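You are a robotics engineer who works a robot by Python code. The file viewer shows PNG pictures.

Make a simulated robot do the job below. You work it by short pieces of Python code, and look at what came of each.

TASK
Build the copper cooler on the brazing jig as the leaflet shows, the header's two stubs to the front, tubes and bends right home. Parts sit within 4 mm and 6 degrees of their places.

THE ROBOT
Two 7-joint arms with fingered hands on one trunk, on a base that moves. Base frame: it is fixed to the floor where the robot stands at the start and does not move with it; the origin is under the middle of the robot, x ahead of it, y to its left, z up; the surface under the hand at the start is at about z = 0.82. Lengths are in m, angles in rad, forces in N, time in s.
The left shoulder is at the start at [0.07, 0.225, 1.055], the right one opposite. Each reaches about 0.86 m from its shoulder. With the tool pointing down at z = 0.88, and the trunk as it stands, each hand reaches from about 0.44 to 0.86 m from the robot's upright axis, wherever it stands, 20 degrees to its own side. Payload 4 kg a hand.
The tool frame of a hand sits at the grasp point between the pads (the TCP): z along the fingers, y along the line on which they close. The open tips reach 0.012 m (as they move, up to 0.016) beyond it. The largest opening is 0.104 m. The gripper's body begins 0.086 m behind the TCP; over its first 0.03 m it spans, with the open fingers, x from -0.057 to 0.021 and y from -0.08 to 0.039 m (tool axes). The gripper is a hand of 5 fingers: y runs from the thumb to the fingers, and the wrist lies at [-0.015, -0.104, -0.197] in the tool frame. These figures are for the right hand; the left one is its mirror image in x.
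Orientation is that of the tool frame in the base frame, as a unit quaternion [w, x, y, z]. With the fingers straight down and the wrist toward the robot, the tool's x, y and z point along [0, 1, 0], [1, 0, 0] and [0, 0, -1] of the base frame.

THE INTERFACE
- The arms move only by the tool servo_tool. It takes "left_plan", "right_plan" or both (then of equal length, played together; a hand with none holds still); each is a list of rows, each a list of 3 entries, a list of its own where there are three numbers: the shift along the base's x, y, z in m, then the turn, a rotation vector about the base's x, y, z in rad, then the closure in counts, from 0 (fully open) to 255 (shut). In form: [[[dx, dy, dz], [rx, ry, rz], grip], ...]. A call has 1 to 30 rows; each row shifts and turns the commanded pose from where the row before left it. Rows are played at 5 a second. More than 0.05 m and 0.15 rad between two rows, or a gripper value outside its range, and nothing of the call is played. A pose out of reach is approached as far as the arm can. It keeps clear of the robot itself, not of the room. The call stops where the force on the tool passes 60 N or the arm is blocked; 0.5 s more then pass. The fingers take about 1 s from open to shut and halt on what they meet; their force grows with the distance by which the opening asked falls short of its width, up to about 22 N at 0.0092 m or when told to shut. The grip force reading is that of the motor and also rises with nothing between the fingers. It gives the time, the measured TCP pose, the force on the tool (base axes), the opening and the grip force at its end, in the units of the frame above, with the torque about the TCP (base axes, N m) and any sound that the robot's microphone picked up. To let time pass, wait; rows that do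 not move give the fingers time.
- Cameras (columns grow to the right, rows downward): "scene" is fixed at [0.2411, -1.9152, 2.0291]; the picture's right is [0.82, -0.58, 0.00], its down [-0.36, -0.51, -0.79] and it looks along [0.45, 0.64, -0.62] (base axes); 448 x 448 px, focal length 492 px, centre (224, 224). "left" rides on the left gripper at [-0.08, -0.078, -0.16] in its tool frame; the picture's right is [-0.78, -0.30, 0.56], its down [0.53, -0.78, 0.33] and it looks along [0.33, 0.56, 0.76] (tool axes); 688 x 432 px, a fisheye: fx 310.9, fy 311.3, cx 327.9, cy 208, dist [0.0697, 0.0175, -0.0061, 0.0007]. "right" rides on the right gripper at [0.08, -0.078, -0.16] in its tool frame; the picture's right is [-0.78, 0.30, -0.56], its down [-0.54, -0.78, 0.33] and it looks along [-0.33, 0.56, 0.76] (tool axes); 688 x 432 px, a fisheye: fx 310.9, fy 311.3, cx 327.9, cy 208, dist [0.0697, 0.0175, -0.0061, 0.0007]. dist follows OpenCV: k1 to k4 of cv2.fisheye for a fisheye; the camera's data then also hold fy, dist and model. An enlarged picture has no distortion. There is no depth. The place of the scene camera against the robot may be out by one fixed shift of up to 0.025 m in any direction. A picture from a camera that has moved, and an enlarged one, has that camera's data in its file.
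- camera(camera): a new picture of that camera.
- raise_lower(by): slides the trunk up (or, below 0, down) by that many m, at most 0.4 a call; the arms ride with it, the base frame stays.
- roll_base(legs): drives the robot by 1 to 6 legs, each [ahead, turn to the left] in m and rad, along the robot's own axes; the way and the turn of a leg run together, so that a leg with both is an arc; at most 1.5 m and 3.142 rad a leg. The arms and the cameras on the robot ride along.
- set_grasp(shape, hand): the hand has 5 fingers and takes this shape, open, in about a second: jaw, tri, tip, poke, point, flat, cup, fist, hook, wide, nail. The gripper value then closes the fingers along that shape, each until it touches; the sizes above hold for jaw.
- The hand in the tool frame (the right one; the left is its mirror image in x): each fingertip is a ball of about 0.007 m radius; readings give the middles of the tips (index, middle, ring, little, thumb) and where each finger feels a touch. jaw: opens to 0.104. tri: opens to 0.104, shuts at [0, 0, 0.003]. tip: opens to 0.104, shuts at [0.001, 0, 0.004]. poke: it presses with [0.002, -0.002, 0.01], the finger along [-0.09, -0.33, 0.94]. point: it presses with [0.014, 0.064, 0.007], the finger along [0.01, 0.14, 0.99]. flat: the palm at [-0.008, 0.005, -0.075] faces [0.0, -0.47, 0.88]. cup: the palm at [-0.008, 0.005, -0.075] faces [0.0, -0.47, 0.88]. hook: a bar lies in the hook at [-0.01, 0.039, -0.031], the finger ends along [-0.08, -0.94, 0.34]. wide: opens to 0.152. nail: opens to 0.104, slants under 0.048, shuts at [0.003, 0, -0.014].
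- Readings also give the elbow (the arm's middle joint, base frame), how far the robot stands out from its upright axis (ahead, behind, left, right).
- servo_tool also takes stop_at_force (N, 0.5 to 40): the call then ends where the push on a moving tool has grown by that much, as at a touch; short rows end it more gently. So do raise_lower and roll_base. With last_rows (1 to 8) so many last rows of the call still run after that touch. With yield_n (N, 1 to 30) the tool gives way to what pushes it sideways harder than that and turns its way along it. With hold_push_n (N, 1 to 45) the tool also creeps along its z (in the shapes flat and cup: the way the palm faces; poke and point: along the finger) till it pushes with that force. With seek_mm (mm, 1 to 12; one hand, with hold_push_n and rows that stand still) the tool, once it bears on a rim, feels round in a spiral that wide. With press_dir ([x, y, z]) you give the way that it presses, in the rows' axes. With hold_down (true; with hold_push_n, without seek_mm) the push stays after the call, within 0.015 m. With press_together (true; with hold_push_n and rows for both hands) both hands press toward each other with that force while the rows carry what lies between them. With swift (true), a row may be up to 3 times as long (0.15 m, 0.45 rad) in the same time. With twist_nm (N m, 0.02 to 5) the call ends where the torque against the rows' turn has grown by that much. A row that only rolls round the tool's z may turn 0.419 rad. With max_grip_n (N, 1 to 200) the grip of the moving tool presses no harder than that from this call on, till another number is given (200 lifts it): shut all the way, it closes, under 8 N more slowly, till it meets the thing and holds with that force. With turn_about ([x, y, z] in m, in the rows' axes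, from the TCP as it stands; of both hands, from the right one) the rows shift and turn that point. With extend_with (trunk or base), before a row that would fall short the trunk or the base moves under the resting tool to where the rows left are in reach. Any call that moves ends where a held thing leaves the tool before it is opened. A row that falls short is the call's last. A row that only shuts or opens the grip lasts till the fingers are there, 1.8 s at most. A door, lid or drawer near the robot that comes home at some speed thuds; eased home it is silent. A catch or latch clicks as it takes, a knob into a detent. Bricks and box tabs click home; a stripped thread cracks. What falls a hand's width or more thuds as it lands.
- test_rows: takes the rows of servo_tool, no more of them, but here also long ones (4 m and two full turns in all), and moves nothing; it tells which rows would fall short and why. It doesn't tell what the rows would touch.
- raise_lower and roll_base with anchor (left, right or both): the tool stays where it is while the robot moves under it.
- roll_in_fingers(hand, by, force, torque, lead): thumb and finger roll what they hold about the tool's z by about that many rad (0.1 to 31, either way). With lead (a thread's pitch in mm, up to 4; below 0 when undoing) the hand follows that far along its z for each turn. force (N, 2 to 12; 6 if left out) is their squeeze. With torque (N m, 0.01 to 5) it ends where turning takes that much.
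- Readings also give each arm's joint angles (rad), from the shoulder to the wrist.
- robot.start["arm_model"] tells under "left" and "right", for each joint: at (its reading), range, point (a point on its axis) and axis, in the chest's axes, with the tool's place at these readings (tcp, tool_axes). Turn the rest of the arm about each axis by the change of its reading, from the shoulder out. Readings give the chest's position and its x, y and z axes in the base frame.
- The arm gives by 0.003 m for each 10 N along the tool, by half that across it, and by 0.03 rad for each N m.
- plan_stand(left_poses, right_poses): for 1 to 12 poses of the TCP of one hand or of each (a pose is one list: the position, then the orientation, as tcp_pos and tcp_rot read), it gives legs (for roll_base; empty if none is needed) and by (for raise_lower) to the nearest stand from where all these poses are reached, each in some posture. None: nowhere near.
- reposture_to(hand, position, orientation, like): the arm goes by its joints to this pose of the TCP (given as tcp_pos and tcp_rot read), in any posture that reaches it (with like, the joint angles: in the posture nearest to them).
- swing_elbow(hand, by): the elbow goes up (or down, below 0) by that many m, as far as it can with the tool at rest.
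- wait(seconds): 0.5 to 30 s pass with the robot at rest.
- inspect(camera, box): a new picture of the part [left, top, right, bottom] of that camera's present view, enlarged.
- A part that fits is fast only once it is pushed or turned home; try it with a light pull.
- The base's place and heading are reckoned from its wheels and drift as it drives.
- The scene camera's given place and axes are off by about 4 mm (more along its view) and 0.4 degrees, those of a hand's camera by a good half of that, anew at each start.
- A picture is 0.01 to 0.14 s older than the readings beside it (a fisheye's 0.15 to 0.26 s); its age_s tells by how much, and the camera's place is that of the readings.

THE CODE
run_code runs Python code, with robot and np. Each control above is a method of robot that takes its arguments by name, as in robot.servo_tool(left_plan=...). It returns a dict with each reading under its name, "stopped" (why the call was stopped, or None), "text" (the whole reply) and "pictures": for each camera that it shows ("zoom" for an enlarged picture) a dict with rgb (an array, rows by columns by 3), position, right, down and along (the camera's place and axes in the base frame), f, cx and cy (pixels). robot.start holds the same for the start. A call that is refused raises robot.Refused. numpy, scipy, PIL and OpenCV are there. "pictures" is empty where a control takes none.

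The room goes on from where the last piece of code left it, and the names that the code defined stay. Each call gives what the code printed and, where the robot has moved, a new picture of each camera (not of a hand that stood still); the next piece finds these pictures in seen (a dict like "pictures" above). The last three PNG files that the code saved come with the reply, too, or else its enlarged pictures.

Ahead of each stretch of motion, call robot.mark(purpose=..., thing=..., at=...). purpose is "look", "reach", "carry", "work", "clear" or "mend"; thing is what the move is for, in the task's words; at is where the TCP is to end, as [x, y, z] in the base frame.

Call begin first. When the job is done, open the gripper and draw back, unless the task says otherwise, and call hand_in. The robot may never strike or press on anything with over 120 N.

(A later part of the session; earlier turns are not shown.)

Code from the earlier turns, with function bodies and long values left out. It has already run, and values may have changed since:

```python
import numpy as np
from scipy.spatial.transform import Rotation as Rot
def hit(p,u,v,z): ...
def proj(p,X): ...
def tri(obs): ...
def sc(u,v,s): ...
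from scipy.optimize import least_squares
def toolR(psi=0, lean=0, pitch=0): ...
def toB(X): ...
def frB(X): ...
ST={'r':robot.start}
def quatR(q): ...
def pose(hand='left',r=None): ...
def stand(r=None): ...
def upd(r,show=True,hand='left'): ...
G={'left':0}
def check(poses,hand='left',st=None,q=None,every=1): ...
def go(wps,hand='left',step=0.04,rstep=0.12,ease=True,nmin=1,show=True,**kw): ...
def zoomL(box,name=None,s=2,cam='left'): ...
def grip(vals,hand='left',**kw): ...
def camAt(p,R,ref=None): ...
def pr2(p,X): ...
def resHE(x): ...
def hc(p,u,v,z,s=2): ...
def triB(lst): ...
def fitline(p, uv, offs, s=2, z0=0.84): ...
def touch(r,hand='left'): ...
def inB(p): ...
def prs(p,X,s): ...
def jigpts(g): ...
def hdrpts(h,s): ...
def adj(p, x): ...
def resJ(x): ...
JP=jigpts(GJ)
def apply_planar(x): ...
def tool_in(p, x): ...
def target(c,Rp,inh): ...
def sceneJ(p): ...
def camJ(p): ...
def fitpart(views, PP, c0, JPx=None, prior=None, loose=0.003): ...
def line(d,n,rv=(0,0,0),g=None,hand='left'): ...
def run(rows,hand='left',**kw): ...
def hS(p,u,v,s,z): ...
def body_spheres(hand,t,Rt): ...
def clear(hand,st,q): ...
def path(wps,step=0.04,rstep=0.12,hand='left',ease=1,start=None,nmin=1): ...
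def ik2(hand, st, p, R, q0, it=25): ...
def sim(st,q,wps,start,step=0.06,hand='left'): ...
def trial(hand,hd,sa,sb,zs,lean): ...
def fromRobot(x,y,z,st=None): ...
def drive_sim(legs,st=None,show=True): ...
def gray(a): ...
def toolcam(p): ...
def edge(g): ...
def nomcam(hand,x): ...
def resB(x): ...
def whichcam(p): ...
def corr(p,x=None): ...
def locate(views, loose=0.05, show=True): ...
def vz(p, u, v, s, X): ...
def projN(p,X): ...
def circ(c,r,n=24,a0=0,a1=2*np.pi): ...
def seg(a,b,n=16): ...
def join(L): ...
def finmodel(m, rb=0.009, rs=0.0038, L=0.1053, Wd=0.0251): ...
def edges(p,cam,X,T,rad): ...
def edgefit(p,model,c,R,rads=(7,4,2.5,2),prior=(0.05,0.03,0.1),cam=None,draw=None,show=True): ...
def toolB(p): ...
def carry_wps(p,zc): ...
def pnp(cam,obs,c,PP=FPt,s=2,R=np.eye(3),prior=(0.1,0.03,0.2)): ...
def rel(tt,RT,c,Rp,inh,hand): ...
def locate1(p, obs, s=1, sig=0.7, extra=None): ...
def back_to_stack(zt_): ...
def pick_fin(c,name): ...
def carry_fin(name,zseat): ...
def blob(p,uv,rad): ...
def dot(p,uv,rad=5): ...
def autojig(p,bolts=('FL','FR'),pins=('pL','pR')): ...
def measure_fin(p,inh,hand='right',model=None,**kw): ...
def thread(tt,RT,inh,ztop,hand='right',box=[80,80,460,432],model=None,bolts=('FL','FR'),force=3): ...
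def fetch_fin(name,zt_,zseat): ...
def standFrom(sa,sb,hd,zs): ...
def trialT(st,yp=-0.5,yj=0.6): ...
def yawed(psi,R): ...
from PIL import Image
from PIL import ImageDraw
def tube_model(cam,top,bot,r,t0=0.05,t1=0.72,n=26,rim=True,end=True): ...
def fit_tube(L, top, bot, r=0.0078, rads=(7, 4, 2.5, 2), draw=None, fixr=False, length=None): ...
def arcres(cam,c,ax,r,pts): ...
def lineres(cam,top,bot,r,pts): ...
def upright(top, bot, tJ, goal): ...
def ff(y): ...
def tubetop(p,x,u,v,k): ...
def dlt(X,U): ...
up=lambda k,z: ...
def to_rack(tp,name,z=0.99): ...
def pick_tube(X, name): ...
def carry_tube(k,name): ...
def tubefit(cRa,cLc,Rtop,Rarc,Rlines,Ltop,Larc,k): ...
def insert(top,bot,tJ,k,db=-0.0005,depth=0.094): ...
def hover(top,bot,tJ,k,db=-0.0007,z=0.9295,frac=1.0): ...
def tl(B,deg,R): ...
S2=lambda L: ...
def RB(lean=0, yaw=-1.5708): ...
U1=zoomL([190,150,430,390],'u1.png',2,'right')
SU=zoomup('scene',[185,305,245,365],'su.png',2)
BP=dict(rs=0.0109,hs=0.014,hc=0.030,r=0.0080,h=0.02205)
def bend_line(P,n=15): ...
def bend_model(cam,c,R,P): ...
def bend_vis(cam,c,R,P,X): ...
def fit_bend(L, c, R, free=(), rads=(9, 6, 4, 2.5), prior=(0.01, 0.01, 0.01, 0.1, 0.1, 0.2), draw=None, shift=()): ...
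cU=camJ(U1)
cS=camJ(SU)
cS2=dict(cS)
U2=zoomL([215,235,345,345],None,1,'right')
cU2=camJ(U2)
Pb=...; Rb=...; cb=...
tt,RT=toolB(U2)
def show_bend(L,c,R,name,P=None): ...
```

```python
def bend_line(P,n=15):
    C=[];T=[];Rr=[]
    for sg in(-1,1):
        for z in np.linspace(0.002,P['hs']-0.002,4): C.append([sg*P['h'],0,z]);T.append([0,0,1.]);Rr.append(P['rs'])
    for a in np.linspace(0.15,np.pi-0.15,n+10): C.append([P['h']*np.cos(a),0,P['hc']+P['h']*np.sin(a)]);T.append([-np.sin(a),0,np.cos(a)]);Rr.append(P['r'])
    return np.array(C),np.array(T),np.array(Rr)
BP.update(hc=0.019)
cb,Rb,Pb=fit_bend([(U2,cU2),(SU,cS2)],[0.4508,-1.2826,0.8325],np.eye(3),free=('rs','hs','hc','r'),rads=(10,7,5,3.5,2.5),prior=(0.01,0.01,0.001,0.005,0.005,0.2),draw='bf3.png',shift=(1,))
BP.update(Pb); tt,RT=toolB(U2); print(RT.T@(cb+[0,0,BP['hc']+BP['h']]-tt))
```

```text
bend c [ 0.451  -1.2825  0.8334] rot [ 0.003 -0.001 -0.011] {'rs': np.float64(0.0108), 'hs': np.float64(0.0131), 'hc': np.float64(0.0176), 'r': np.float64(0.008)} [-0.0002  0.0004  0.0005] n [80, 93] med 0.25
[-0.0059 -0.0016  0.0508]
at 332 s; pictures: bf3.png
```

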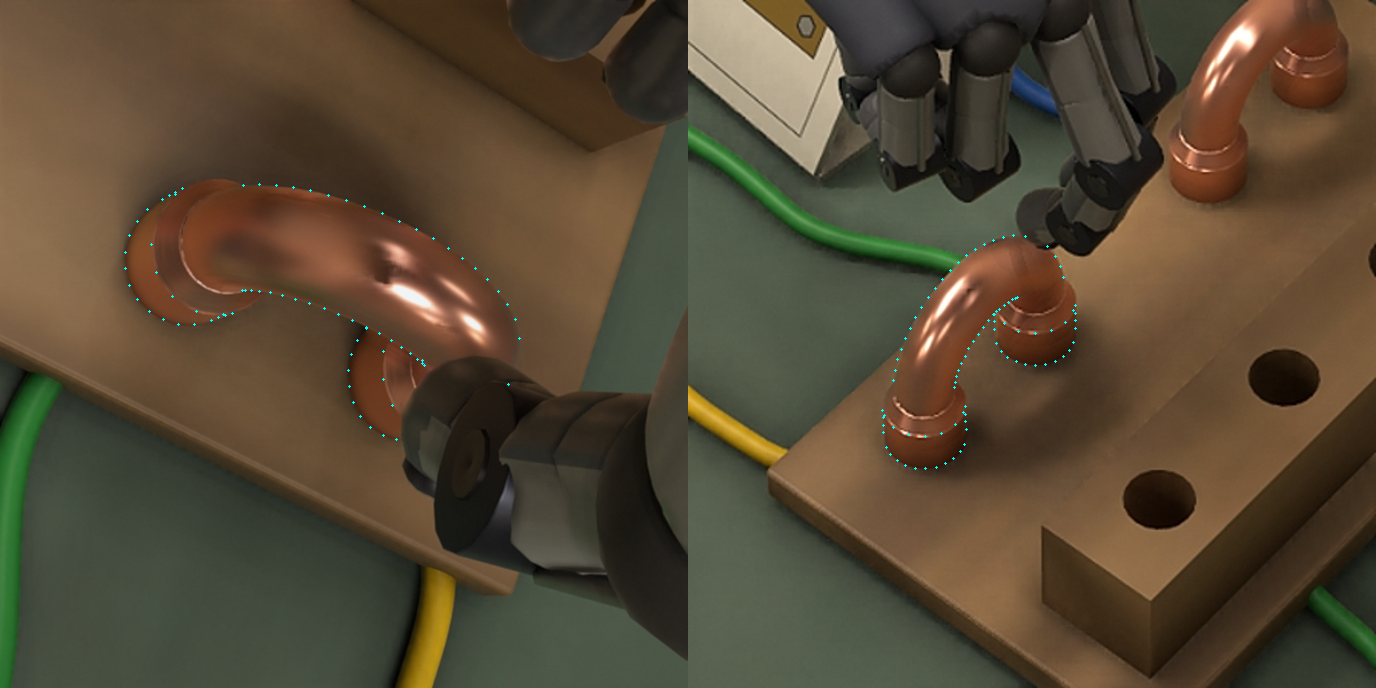

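```python
apex=cb+[0,0,BP['hc']+BP['h']]; g=apex+[0,0,0.001]; Rg=RB(0,-1.5708-0.011)
robot.mark(purpose='reach',thing='first return bend',at=list(frB(g)))
r=go([(g+[0.0005,0,0.022],Rg,160),(g,Rg,170)],'right',step=0.016,ease=1)
U2=zoomL([230,205,380,345],'u2.png',1,'right'); cU2=camJ(U2)
c1,R1,_=fit_bend([(U2,cU2)],cb,Rb,rads=(10,7,5,3.5,2.5),prior=(0.004,0.004,0.002,0.004,0.004,0.02),draw='bf.png')
tt,RT=toolB(U2); print(RT.T@(c1+[0,0,BP['hc']+BP['h']]-tt),r['right_fingertips'])
```

```text
t 333.0 stop: None | tcp [ 0.4517 -1.2805  0.8751] F [0.3, -0.7, -0.6] T [0.01, -0.02, 0.02] open 0.0348 grip 0.1
   stand [-0.051 -0.851  0.413  1.282] elbow [ 0.2454 -1.3246  1.2693] q [0.806, 1.576, -1.511, 1.827, 0.902, -1.391, 2.525] {'loader': 0.036}
    ["right joints allow a turn about the tool's z of: [0.873, -6.283]"]
   err [0.6367 2.032  1.0933] mm [ 0.0003  0.002  -0.0062]
bend c [ 0.4515 -1.2836  0.8345] rot [-0.014 -0.003  0.017] {} [] n [36] med 0.57
[-0.0001  0.0032  0.001 ] [[0.0076, 0.0252, 0.0041], [-0.0076, 0.0247, 0.0043], [-0.025, -0.0068, -0.0549], [-0.0366, -0.0072, -0.0625], [-0.0002, -0.0247, 0.0035]]
at 333 s; pictures: scene, right, u2.png, bf.png
```

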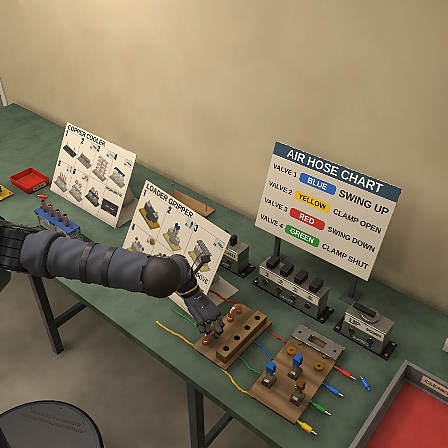

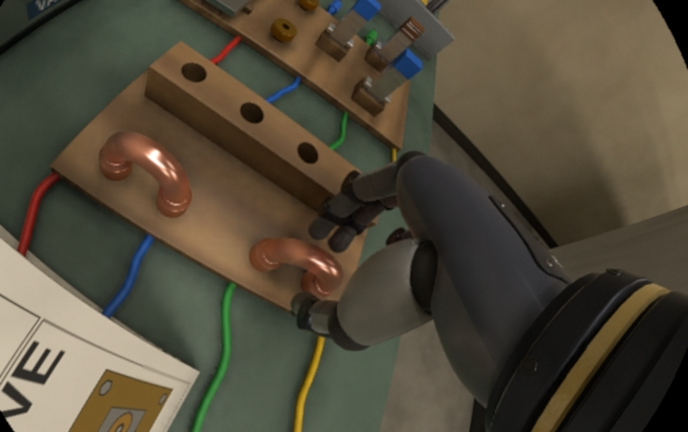

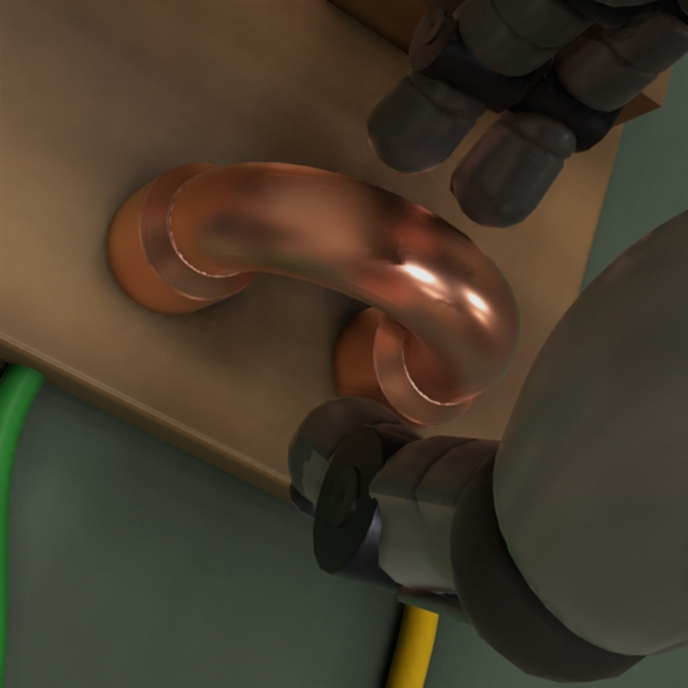

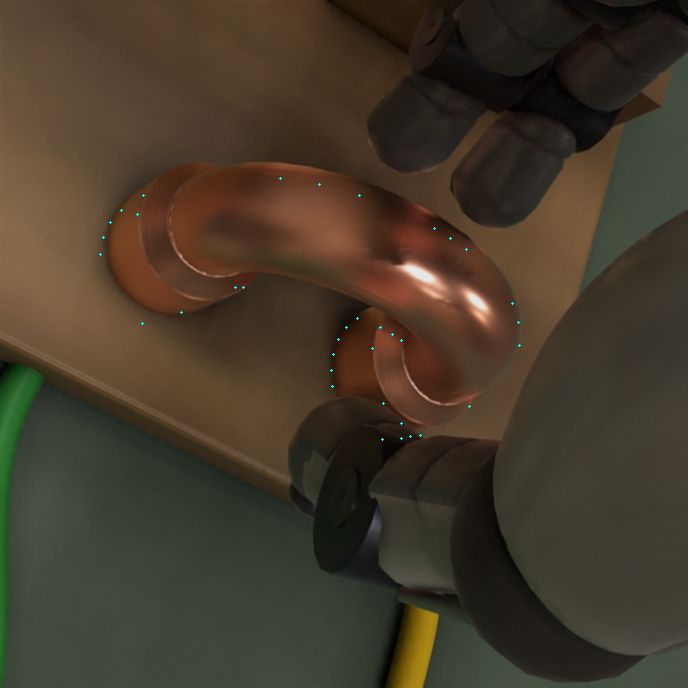

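```python
c1,R1,_=fit_bend([(U2,cU2)],cb+[0,-0.003,0],Rb,rads=(14,10,7,5,3.5,2.5),prior=(0.004,0.004,0.002,0.004,0.004,0.02),draw='bf4.png')
tt,RT=toolB(U2); inh=RT.T@(c1+[0,0,BP['hc']+BP['h']]-tt); print(inh)
print([np.round(proj(cU2,tt+RT@np.array(f_))) for f_ in r['right_fingertips']])
```

```text
bend c [ 0.4513 -1.2856  0.8336] rot [ 0.001  0.    -0.011] {} [] n [84] med 0.37
[-0.0003  0.0051  0.0018]
[array([402., 127.]), array([477., 179.]), array([814., 358.]), array([936., 398.]), array([332., 461.])]
at 333 s; pictures: bf4.png
```

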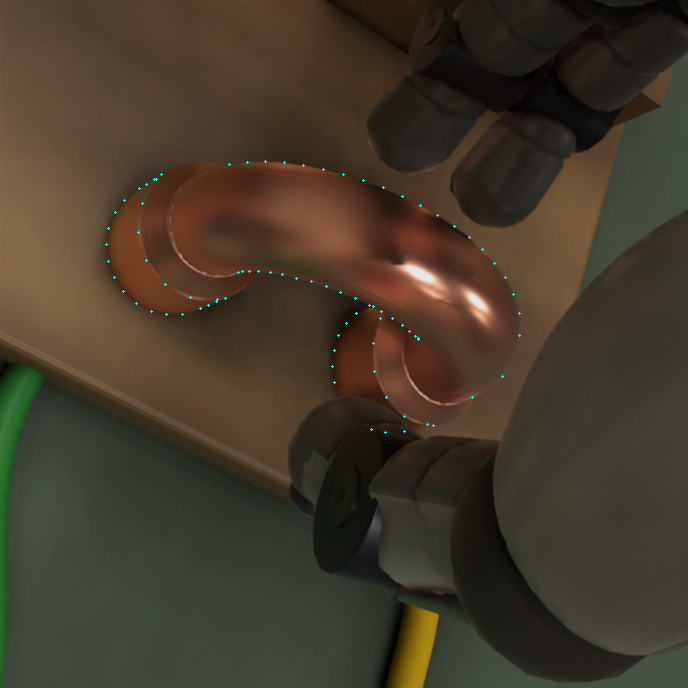

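```python
ey=RT[:,1]
rows=line(0.0025*ey,1,g=180,hand='right')+line(0.002*ey,1,g=195,hand='right')+line([0,0,0],1,g=215,hand='right')+line([0,0,0],1,g=235,hand='right')
r=run(rows,'right'); print(touch(r,'right'),r['right_fingertips'])
U2=zoomL([230,205,380,345],None,1,'right'); cU2=camJ(U2)
tt,RT=toolB(U2)
c1,R1,_=fit_bend([(U2,cU2)],tt+RT@[-0.0003,0.0005,0.0018]-[0,0,BP['hc']+BP['h']],Rb,rads=(14,10,7,5,3.5,2.5),prior=(0.004,0.004,0.002,0.05,0.05,0.05),draw='bf.png')
inh=RT.T@(c1+R1@[0,0,BP['hc']+BP['h']]-tt); print(inh)
```

```text
t 334.7 stop: None | tcp [ 0.4506 -1.2859  0.8763] F [1.1, -0.7, 1.9] T [-0.05, 0.0, 0.01] open 0.0145 grip 18.7
   stand [-0.051 -0.851  0.413  1.282] elbow [ 0.2458 -1.3241  1.2714] q [0.806, 1.585, -1.51, 1.822, 0.904, -1.382, 2.515] {'loader': 0.036}
    ["right joints allow a turn about the tool's z of: [0.873, -6.283]"]
['right_touch: [[0.007, 0.0084, 0.0053], [-0.0079, 0.009, 0.0039], -, -, [0.0008, -0.0059, 0.003]]'] [[0.0082, 0.0141, 0.0025], [-0.0088, 0.0129, 0.0029], [-0.0245, -0.0058, -0.0639], [-0.0369, -0.0061, -0.0696], [0.0011, -0.0101, 0.0012]]
bend c [ 0.4506 -1.2847  0.8338] rot [ 0.058  0.004 -0.031] {} [] n [63] med 0.24
[0.0001 0.0011 0.003 ]
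at 335 s; pictures: scene, right, bf.png
```

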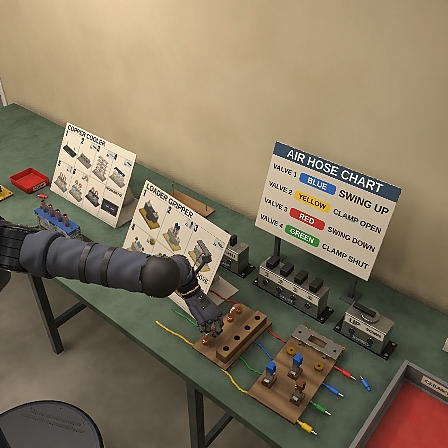

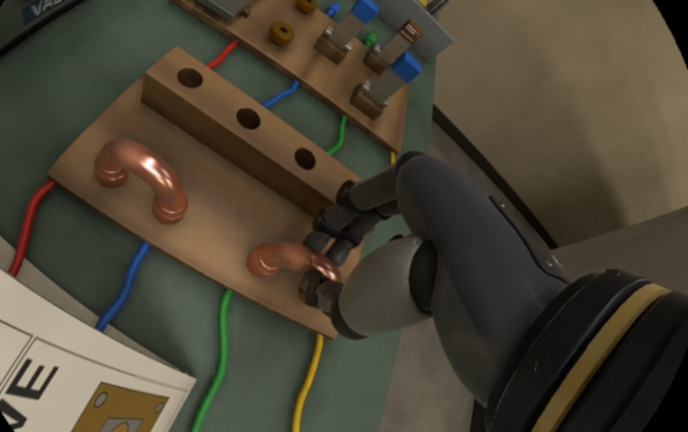

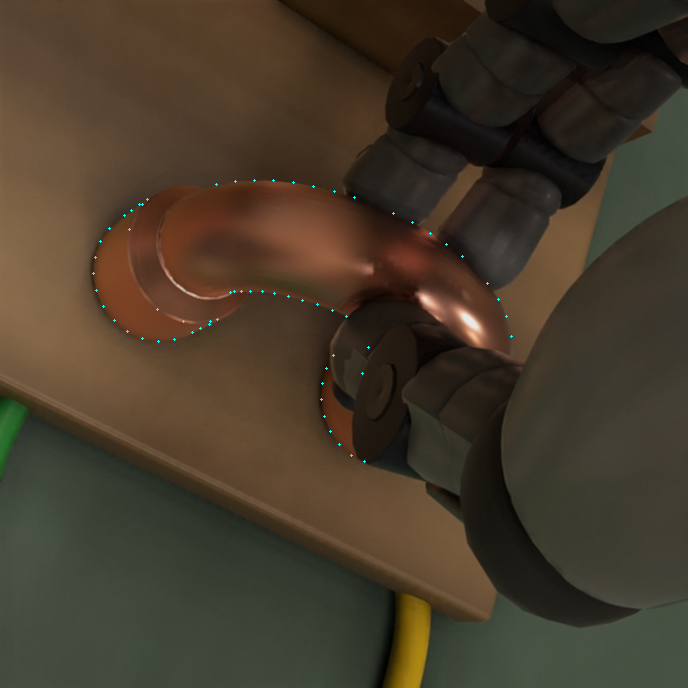

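```python
rows=line([0,0,0],1,g=205,hand='right')+line([0,0,-0.004],2,g=205,hand='right')+line([0,0,0],1,g=233,hand='right')
r=run(rows,'right'); print(touch(r,'right'),r['right_fingertips'])
U2=zoomL([230,205,380,345],None,1,'right'); cU2=camJ(U2)
tt,RT=toolB(U2)
c1,R1,_=fit_bend([(U2,cU2)],tt+RT@[0,0.001,-0.0005]-[0,0,BP['hc']+BP['h']],Rb,rads=(14,10,7,5,3.5,2.5),prior=(0.004,0.004,0.002,0.05,0.05,0.05),draw='bf4.png')
inh=RT.T@(c1+R1@[0,0,BP['hc']+BP['h']]-tt); print(inh)
```

```text
t 336.8 stop: None | tcp [ 0.4516 -1.287   0.8713] F [0.1, -0.1, -1.9] T [0.01, 0.03, 0.01] open 0.015 grip 19.2
   stand [-0.051 -0.851  0.413  1.282] elbow [ 0.249  -1.3229  1.2708] q [0.798, 1.576, -1.515, 1.81, 0.901, -1.37, 2.52] {'loader': 0.033}
    ["right joints allow a turn about the tool's z of: [0.873, -6.283]"]
['right_touch: [[0.0091, 0.0077, 0.0011], [-0.0101, 0.0086, 0.0009], -, -, [-0.0001, -0.0073, -0.0002]]'] [[0.0072, 0.0118, 0.004], [-0.0086, 0.0113, 0.0028], [-0.0242, -0.007, -0.0559], [-0.0357, -0.0082, -0.0633], [-0.0001, -0.0114, 0.0016]]
bend c [ 0.4455 -1.2932  0.8209] rot [-0.036 -0.004 -0.026] {} [] n [39] med 0.29
[-0.0061  0.0049  0.0108]
at 337 s; pictures: scene, right, bf4.png
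```

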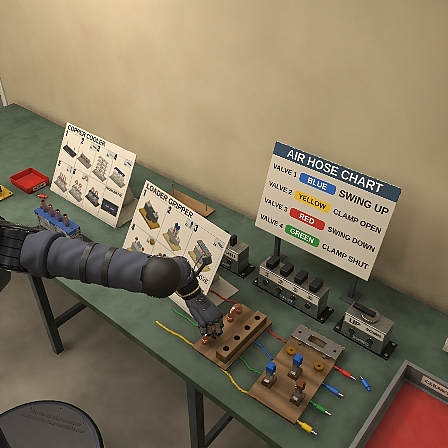

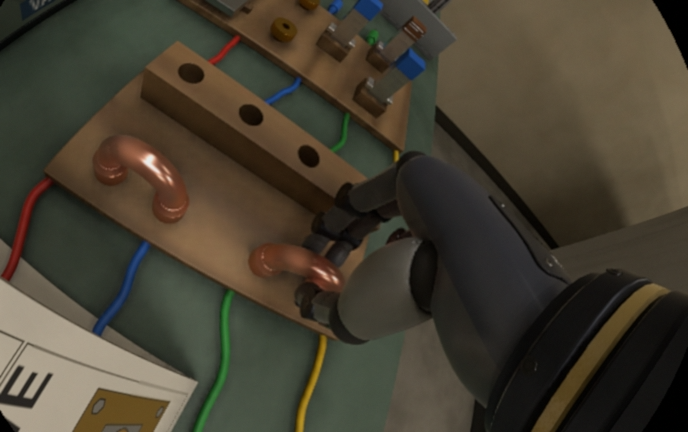

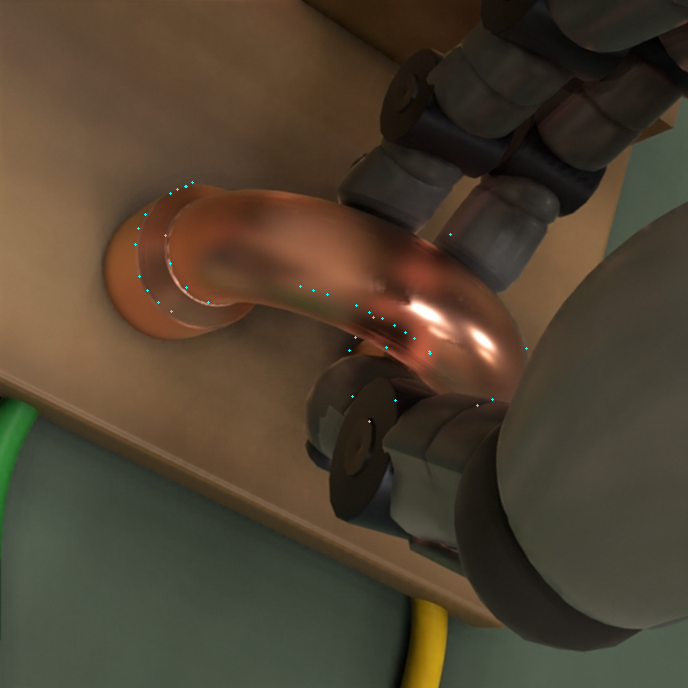

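```python
HBn=BP['hc']+BP['h']
def bend_pose(B,deg,R=None):   # bottom middle at B, top leaning toward the wall by deg
    R=toolR(0) if R is None else R; Rq=Rot.from_euler('y',np.radians(deg)).as_matrix(); return np.array(B)+Rq@np.array([0,0,HBn-0.001]),Rq@R
def carry_bend(bc,name,R0=None,pre=None):
    c=G['right']; p,R=pose('right')
    robot.mark(purpose='carry',thing=name,at=list(frB([0.45,bc,1.0])))
    wps=[(p+[0,0,0.02],R,c)]+(pre or [(p+[-0.001,0.002,0.05],R,c),([0.45,-1.23,0.99],toolR(-1.05),c)])+[([0.50,-1.0,1.045],toolR(-0.3),c),([0.495,bc-0.15,1.055],toolR(0),c),(*bend_pose([0.465,bc-0.025,1.002],8),c),(*bend_pose([0.4535,bc,0.983],10),c)]
    rows,poses=path(wps,hand='right',step=0.04,rstep=0.11,ease=3); check(poses,'right',every=4)
    t_=robot.test_rows(right_plan=rows[:30])['text']; print(len(rows),t_[:30]); assert t_.startswith('every')
    return go(wps,'right',step=0.04,rstep=0.11,ease=3)
r=carry_bend(-0.501,'first return bend'); print(touch(r,'right'),r['right_fingertips'])
r=upd(robot.wait(seconds=0.5),False,'right')
V1=zoomL([150,160,410,420],'v1.png',2,'right')
V2=zoomL([215,205,375,355],None,1,'right')
Lc=zoomL([240,40,320,120],'lc2.png',2,'left')
```

```text
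0 [ 0.452 -1.287  0.881] e0.000 elb [ 0.24 -1.33  1.27] [ 0.8  1.6 -1.5  1.8  0.9 -1.4  2.5] {'loader': 0.038}
4 [ 0.45  -1.268  0.961] e0.000 elb [ 0.21 -1.34  1.31] [ 0.9  1.7 -1.4  2.   0.9 -1.5  2.3] {}
8 [ 0.455 -1.202  1.003] e0.000 elb [ 0.19 -1.34  1.32] [ 0.9  1.8 -1.3  2.3  0.8 -1.4  2. ] {}
12 [ 0.493 -1.061  1.038] e0.000 elb [ 0.27 -1.31  1.27] [ 1.   1.5 -1.2  2.3  0.8 -1.5  1.7] {}
16 [ 0.5   -0.909  1.049] e0.000 elb [ 0.37 -1.21  1.21] [ 1.1  1.  -1.2  2.2  0.7 -1.8  1.6] {}
20 [ 0.497 -0.748  1.054] e0.000 elb [ 0.42 -1.06  1.19] [ 1.2  0.6 -1.2  1.9  0.7 -1.9  1.6] {}
24 [ 0.487 -0.588  1.051] e0.000 elb [ 0.4  -0.91  1.2 ] [ 1.3  0.1 -1.3  1.4  0.6 -1.8  1.5] {}
28 [ 0.46  -0.501  1.021] e0.000 elb [ 0.35 -0.82  1.21] [ 1.3 -0.2 -1.3  0.9  0.7 -1.6  1.5] {}
29 every row is in reach
right fi
t 343.1 stop: None | tcp [ 0.4602 -0.5     1.0216] F [0.3, -0.4, 0.1] T [0.0, -0.01, 0.01] open 0.0044 grip 0.7
   stand [-0.051 -0.851  0.413  1.283] elbow [ 0.359  -0.8243  1.2351] q [1.414, -0.192, -1.48, 0.937, 0.899, -1.557, 1.531] {}
    ["right joints allow a turn about the tool's z of: [0.349, -2.094]"]
   err [-0.0519  1.0281  0.5545] mm [-0.0008 -0.0072  0.0052]
['right_touch: [[0.0103, 0.0043, -0.0016], [-0.0105, 0.005, 0.0022], -, -, [-0.0008, -0.007, -0.0031]]'] [[0.0087, 0.0087, 0.0042], [-0.0089, 0.0102, 0.0038], [-0.0257, -0.0076, -0.0573], [-0.038, -0.007, -0.0634], [0.0, -0.0127, 0.0025]]
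at 344 s; pictures: scene, right, v1.png, lc2.png
```

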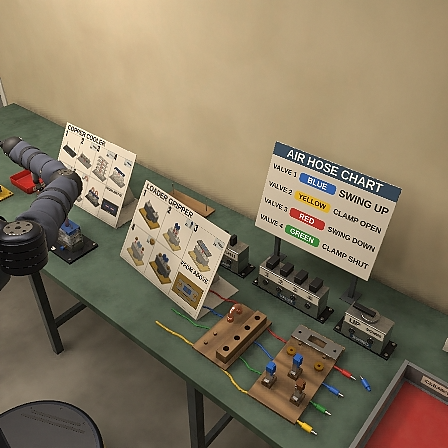

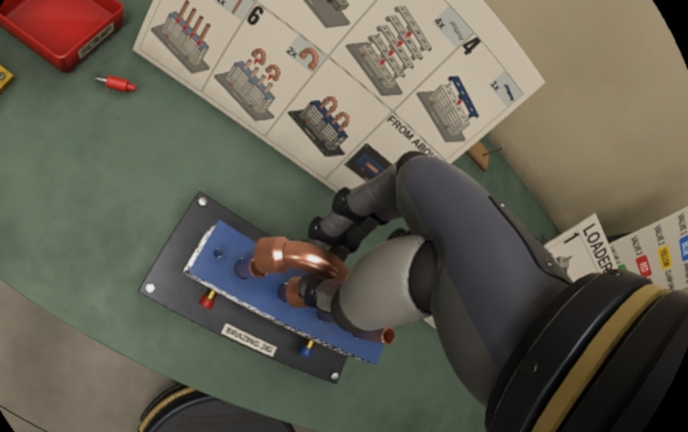

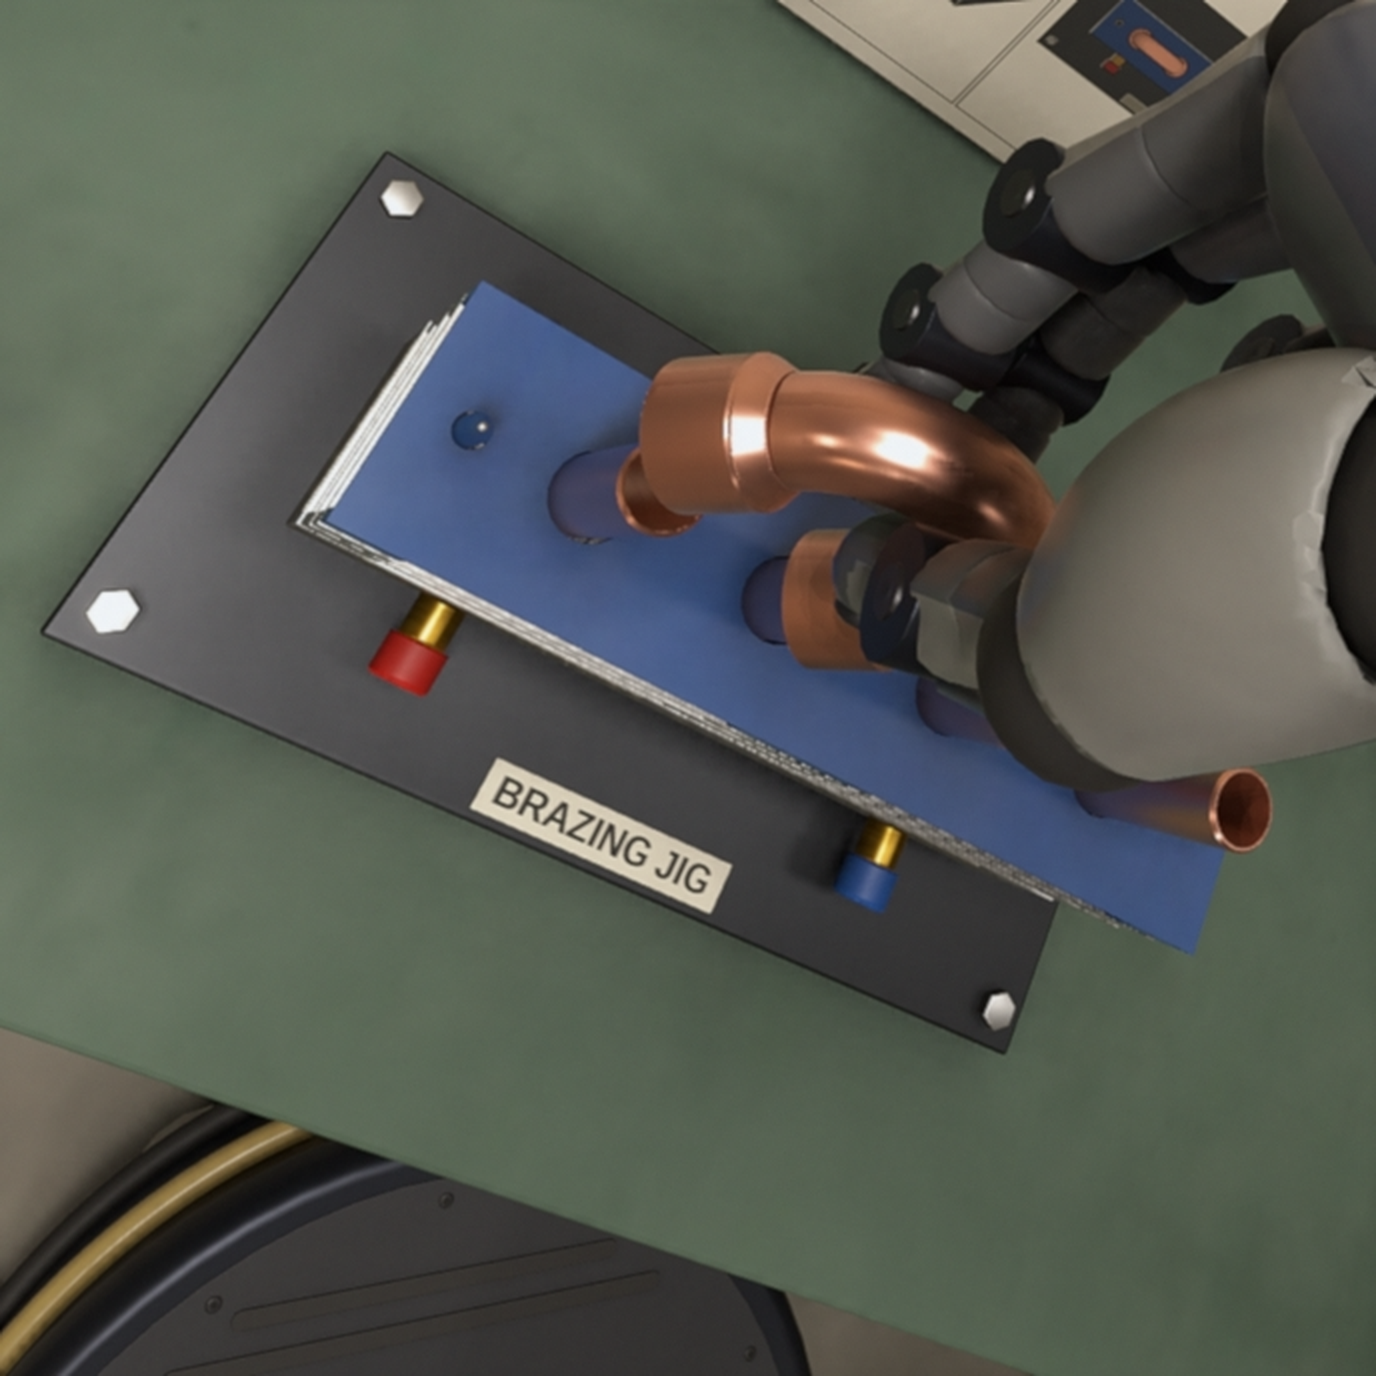

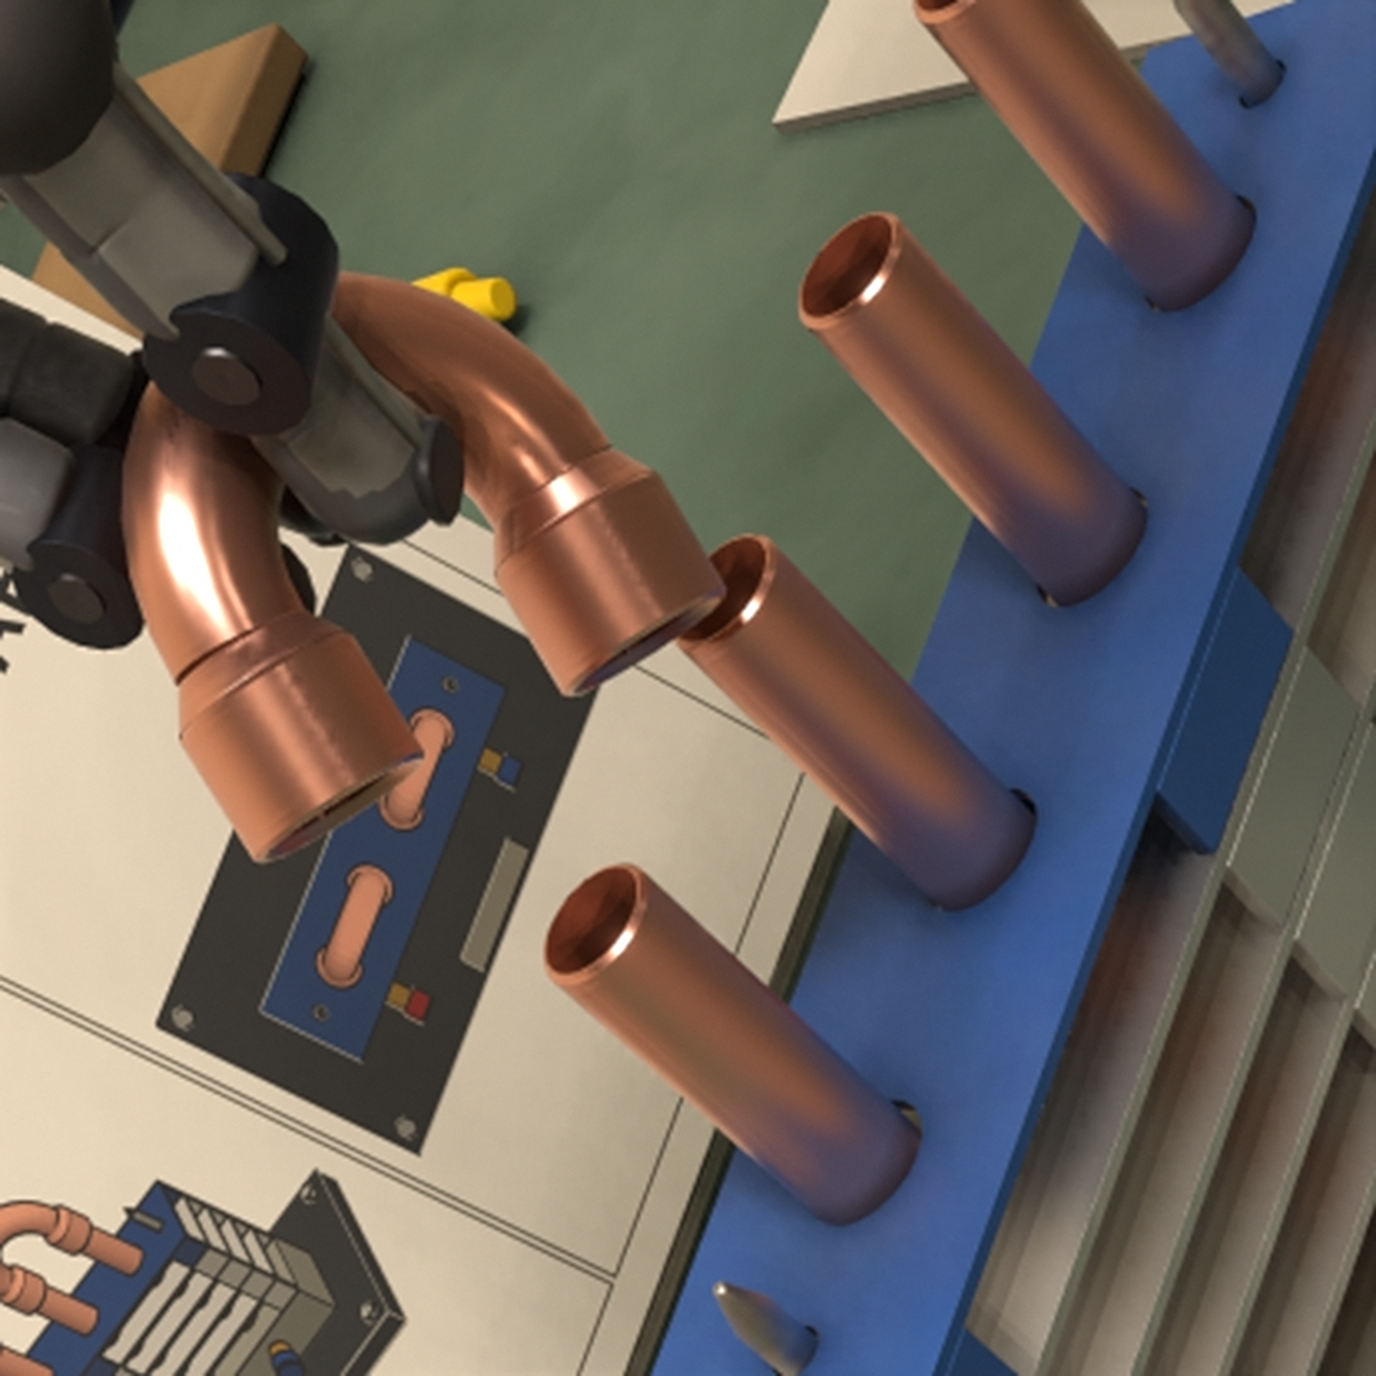

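```python
JP['T4']=[0.4504,-0.6112,0.9733]
xr=locate1(V1,dict(FL=(113,611),BL=(402,199),FR=(998,1010),pL=(483,427),T4=(1241,810),T1=(662,490)),2); cV=adj(camJ(V2),xr)
xl=locate1(Lc,dict(pL=(721,1289),T1=(596,924),T3=(852,271)),2); cLc=adj(camJ(Lc),xl)
cV1=adj(camJ(V1),xr)
A,e1=tri([(cV1,*sc(676,435,2)),(cLc,*sc(341,806,2))]); B_,e2=tri([(cV1,*sc(815,600,2)),(cLc,*sc(645,640,2))]); print(A,e1,B_,e2,np.linalg.norm(A-B_))
print(ST['r']['right_fingertips'],ST['r']['right_finger_force'],tool_in(V1,xr))
```

```text
cam corr [ 0.0013 -0.0007  0.0012  0.0013 -0.0002  0.0014] [ 0.  -0.2 -0.5 -0.1  0.5 -0.3 -1.5  0.5 -0.6  0.6  2.  -0.7]
  cam corr [-0.0004  0.0019 -0.0004  0.0005  0.0008  0.0017] [ 0.3  0.3  0.1 -0.3 -0.4  0.2]
[ 0.4516 -0.4682  1.0068] [np.float64(0.0005555471331277565), np.float64(0.000555547133127666)] [ 0.4449 -0.5066  0.9841] [np.float64(5.168798374119939e-05), np.float64(5.168798374119634e-05)] 0.04503948997061566
[[0.0087, 0.0087, 0.0042], [-0.0089, 0.0102, 0.0038], [-0.0257, -0.0076, -0.0573], [-0.038, -0.007, -0.0634], [0.0, -0.0127, 0.0025]] 0.5 (array([ 0.4613, -0.4998,  1.0214]), array([[-0.0065,  0.9858, -0.1675],
       [ 1.    ,  0.0067,  0.001 ],
       [ 0.0021, -0.1675, -0.9859]]))
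at 344 s; pictures: none, as the robot has not moved
```

```python
ex=(A-B_)/np.linalg.norm(A-B_); ez=np.array([0.2,0,1.]); ez-=ex*(ez@ex); ez/=np.linalg.norm(ez); R0b=np.c_[ex,np.cross(ez,ex),ez]
cb,Rb,_=fit_bend([(V2,cV),(Lc,cLc)],(A+B_)/2,R0b,rads=(16,12,8,5,3.5,2.5),prior=(0.005,0.005,0.005,0.2,0.2,0.2),draw='bf.png')
tJ,RJ_=tool_in(V1,xr); print(Rb); print('sockets',cb+Rb[:,0]*BP['h'],cb-Rb[:,0]*BP['h']); print('arc centre in tool',RJ_.T@(cb+Rb[:,2]*BP['hc']-tJ)); print(RJ_.T@Rb)
```

```text
bend c [ 0.4491 -0.488   0.9949] rot [ 0.669 -0.184  1.423] {} [] n [60, 75] med 0.42
[[ 0.1686 -0.9485  0.2683]
 [ 0.8492  0.0016 -0.528 ]
 [ 0.5004  0.3168  0.8057]]
sockets [ 0.4528 -0.4693  1.006 ] [ 0.4454 -0.5067  0.9839]
arc centre in tool [ 0.0026 -0.0053  0.0134]
[[ 0.8492  0.0084 -0.528 ]
 [ 0.0881 -0.9881  0.1259]
 [-0.5207 -0.1535 -0.8398]]
at 344 s; pictures: bf.png
```

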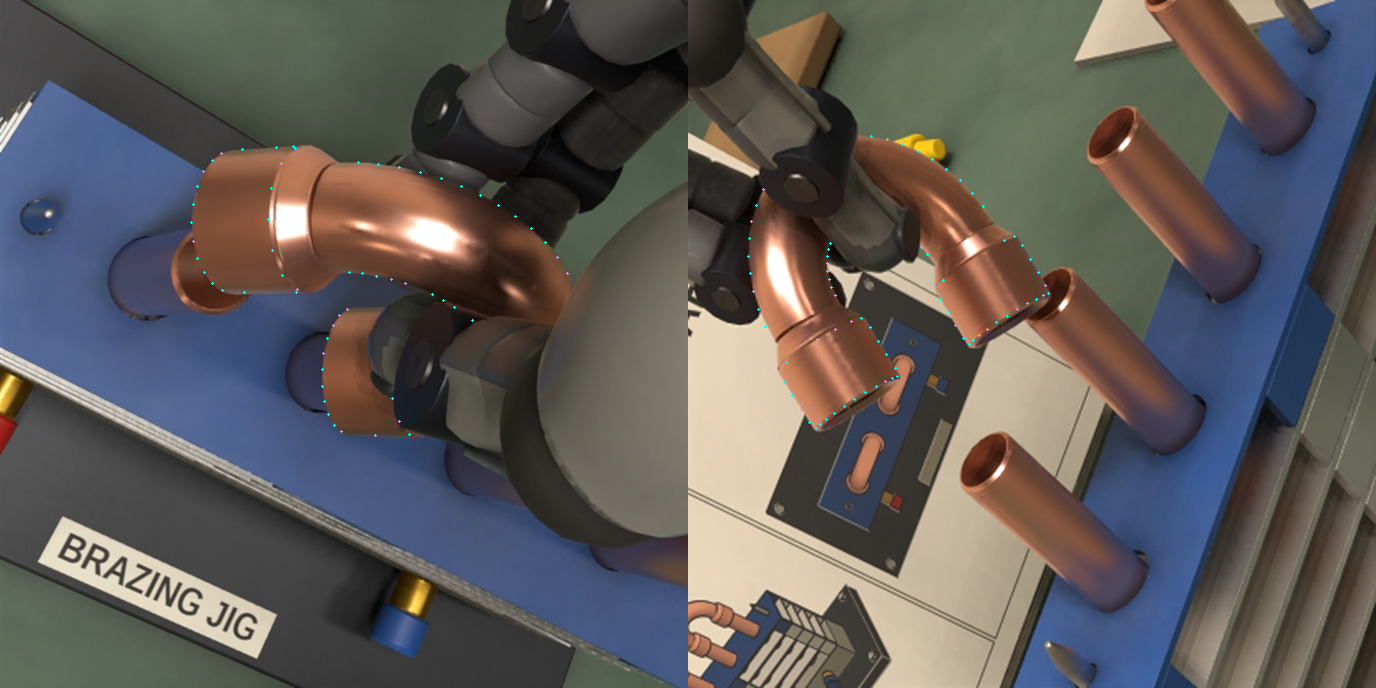

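```python
def move_for(cb,Rb,tJ,pt_b,pt_goal,Rq):
    # hand move that turns the bend by Rq and brings its point pt_b (jig frame, now) to pt_goal
    return np.array(pt_goal)+Rq@(tJ-pt_b)-tJ,Rot.from_matrix(Rq).as_rotvec()
nrm=-Rb[:,1]; rv=np.cross(nrm,[1.,0,0]); Rq=Rot.from_rotvec(rv/np.linalg.norm(rv)*np.arcsin(np.linalg.norm(rv))).as_matrix()
sR=cb-Rb[:,0]*BP['h']
d,rv=move_for(cb,Rb,tJ,sR,np.array(JP['T2'])+[0,-0.002,0.009],Rq); print(d,rv)
p,R=pose('right'); robot.mark(purpose='mend',thing='first return bend',at=list(frB(p+d)))
check([(p+d,Rq@R)],'right')
r=go([(p+d*0.5+[0,0,0.003],Rot.from_rotvec(rv*0.5).as_matrix()@R,233),(p+d,Rq@R,233)],'right',step=0.006,rstep=0.06,ease=1); print(touch(r,'right'),r['right_fingertips'])
r=upd(robot.wait(seconds=0.5),False,'right')
V1=zoomL([150,160,410,420],'v1.png',2,'right')
V2=zoomL([215,205,375,355],None,1,'right')
Lc=zoomL([240,40,320,120],'lc2.png',2,'left')
```

```text
[-0.0077 -0.0184  0.0015] [ 0.     -0.3224  0.0016]
0 [ 0.452 -0.518  1.022] e0.000 elb [ 0.37 -0.84  1.23] [ 1.4 -0.1 -1.6  1.2  0.7 -1.7  1.8] {}
t 345.4 stop: None | tcp [ 0.4516 -0.5192  1.0225] F [1.4, 0.4, -0.5] T [-0.03, -0.01, 0.04] open 0.0044 grip 0.7
   stand [-0.051 -0.851  0.413  1.283] elbow [ 0.3709 -0.8391  1.2315] q [1.414, -0.133, -1.634, 1.246, 0.658, -1.67, 1.792] {}
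    ["right joints allow a turn about the tool's z of: [0.524, -2.618]"]
   err [-0.6847 -1.3741  0.6565] mm [-0.0013  0.004  -0.0017]
['right_touch: [[0.0104, 0.0061, -0.0018], [-0.0096, 0.0047, 0.0021], -, -, [-0.0011, -0.0075, -0.0029]]'] [[0.0087, 0.0087, 0.0042], [-0.0089, 0.0102, 0.0038], [-0.0257, -0.0076, -0.0573], [-0.038, -0.007, -0.0634], [0.0, -0.0127, 0.0025]]
at 346 s; pictures: scene, right, v1.png, lc2.png
```

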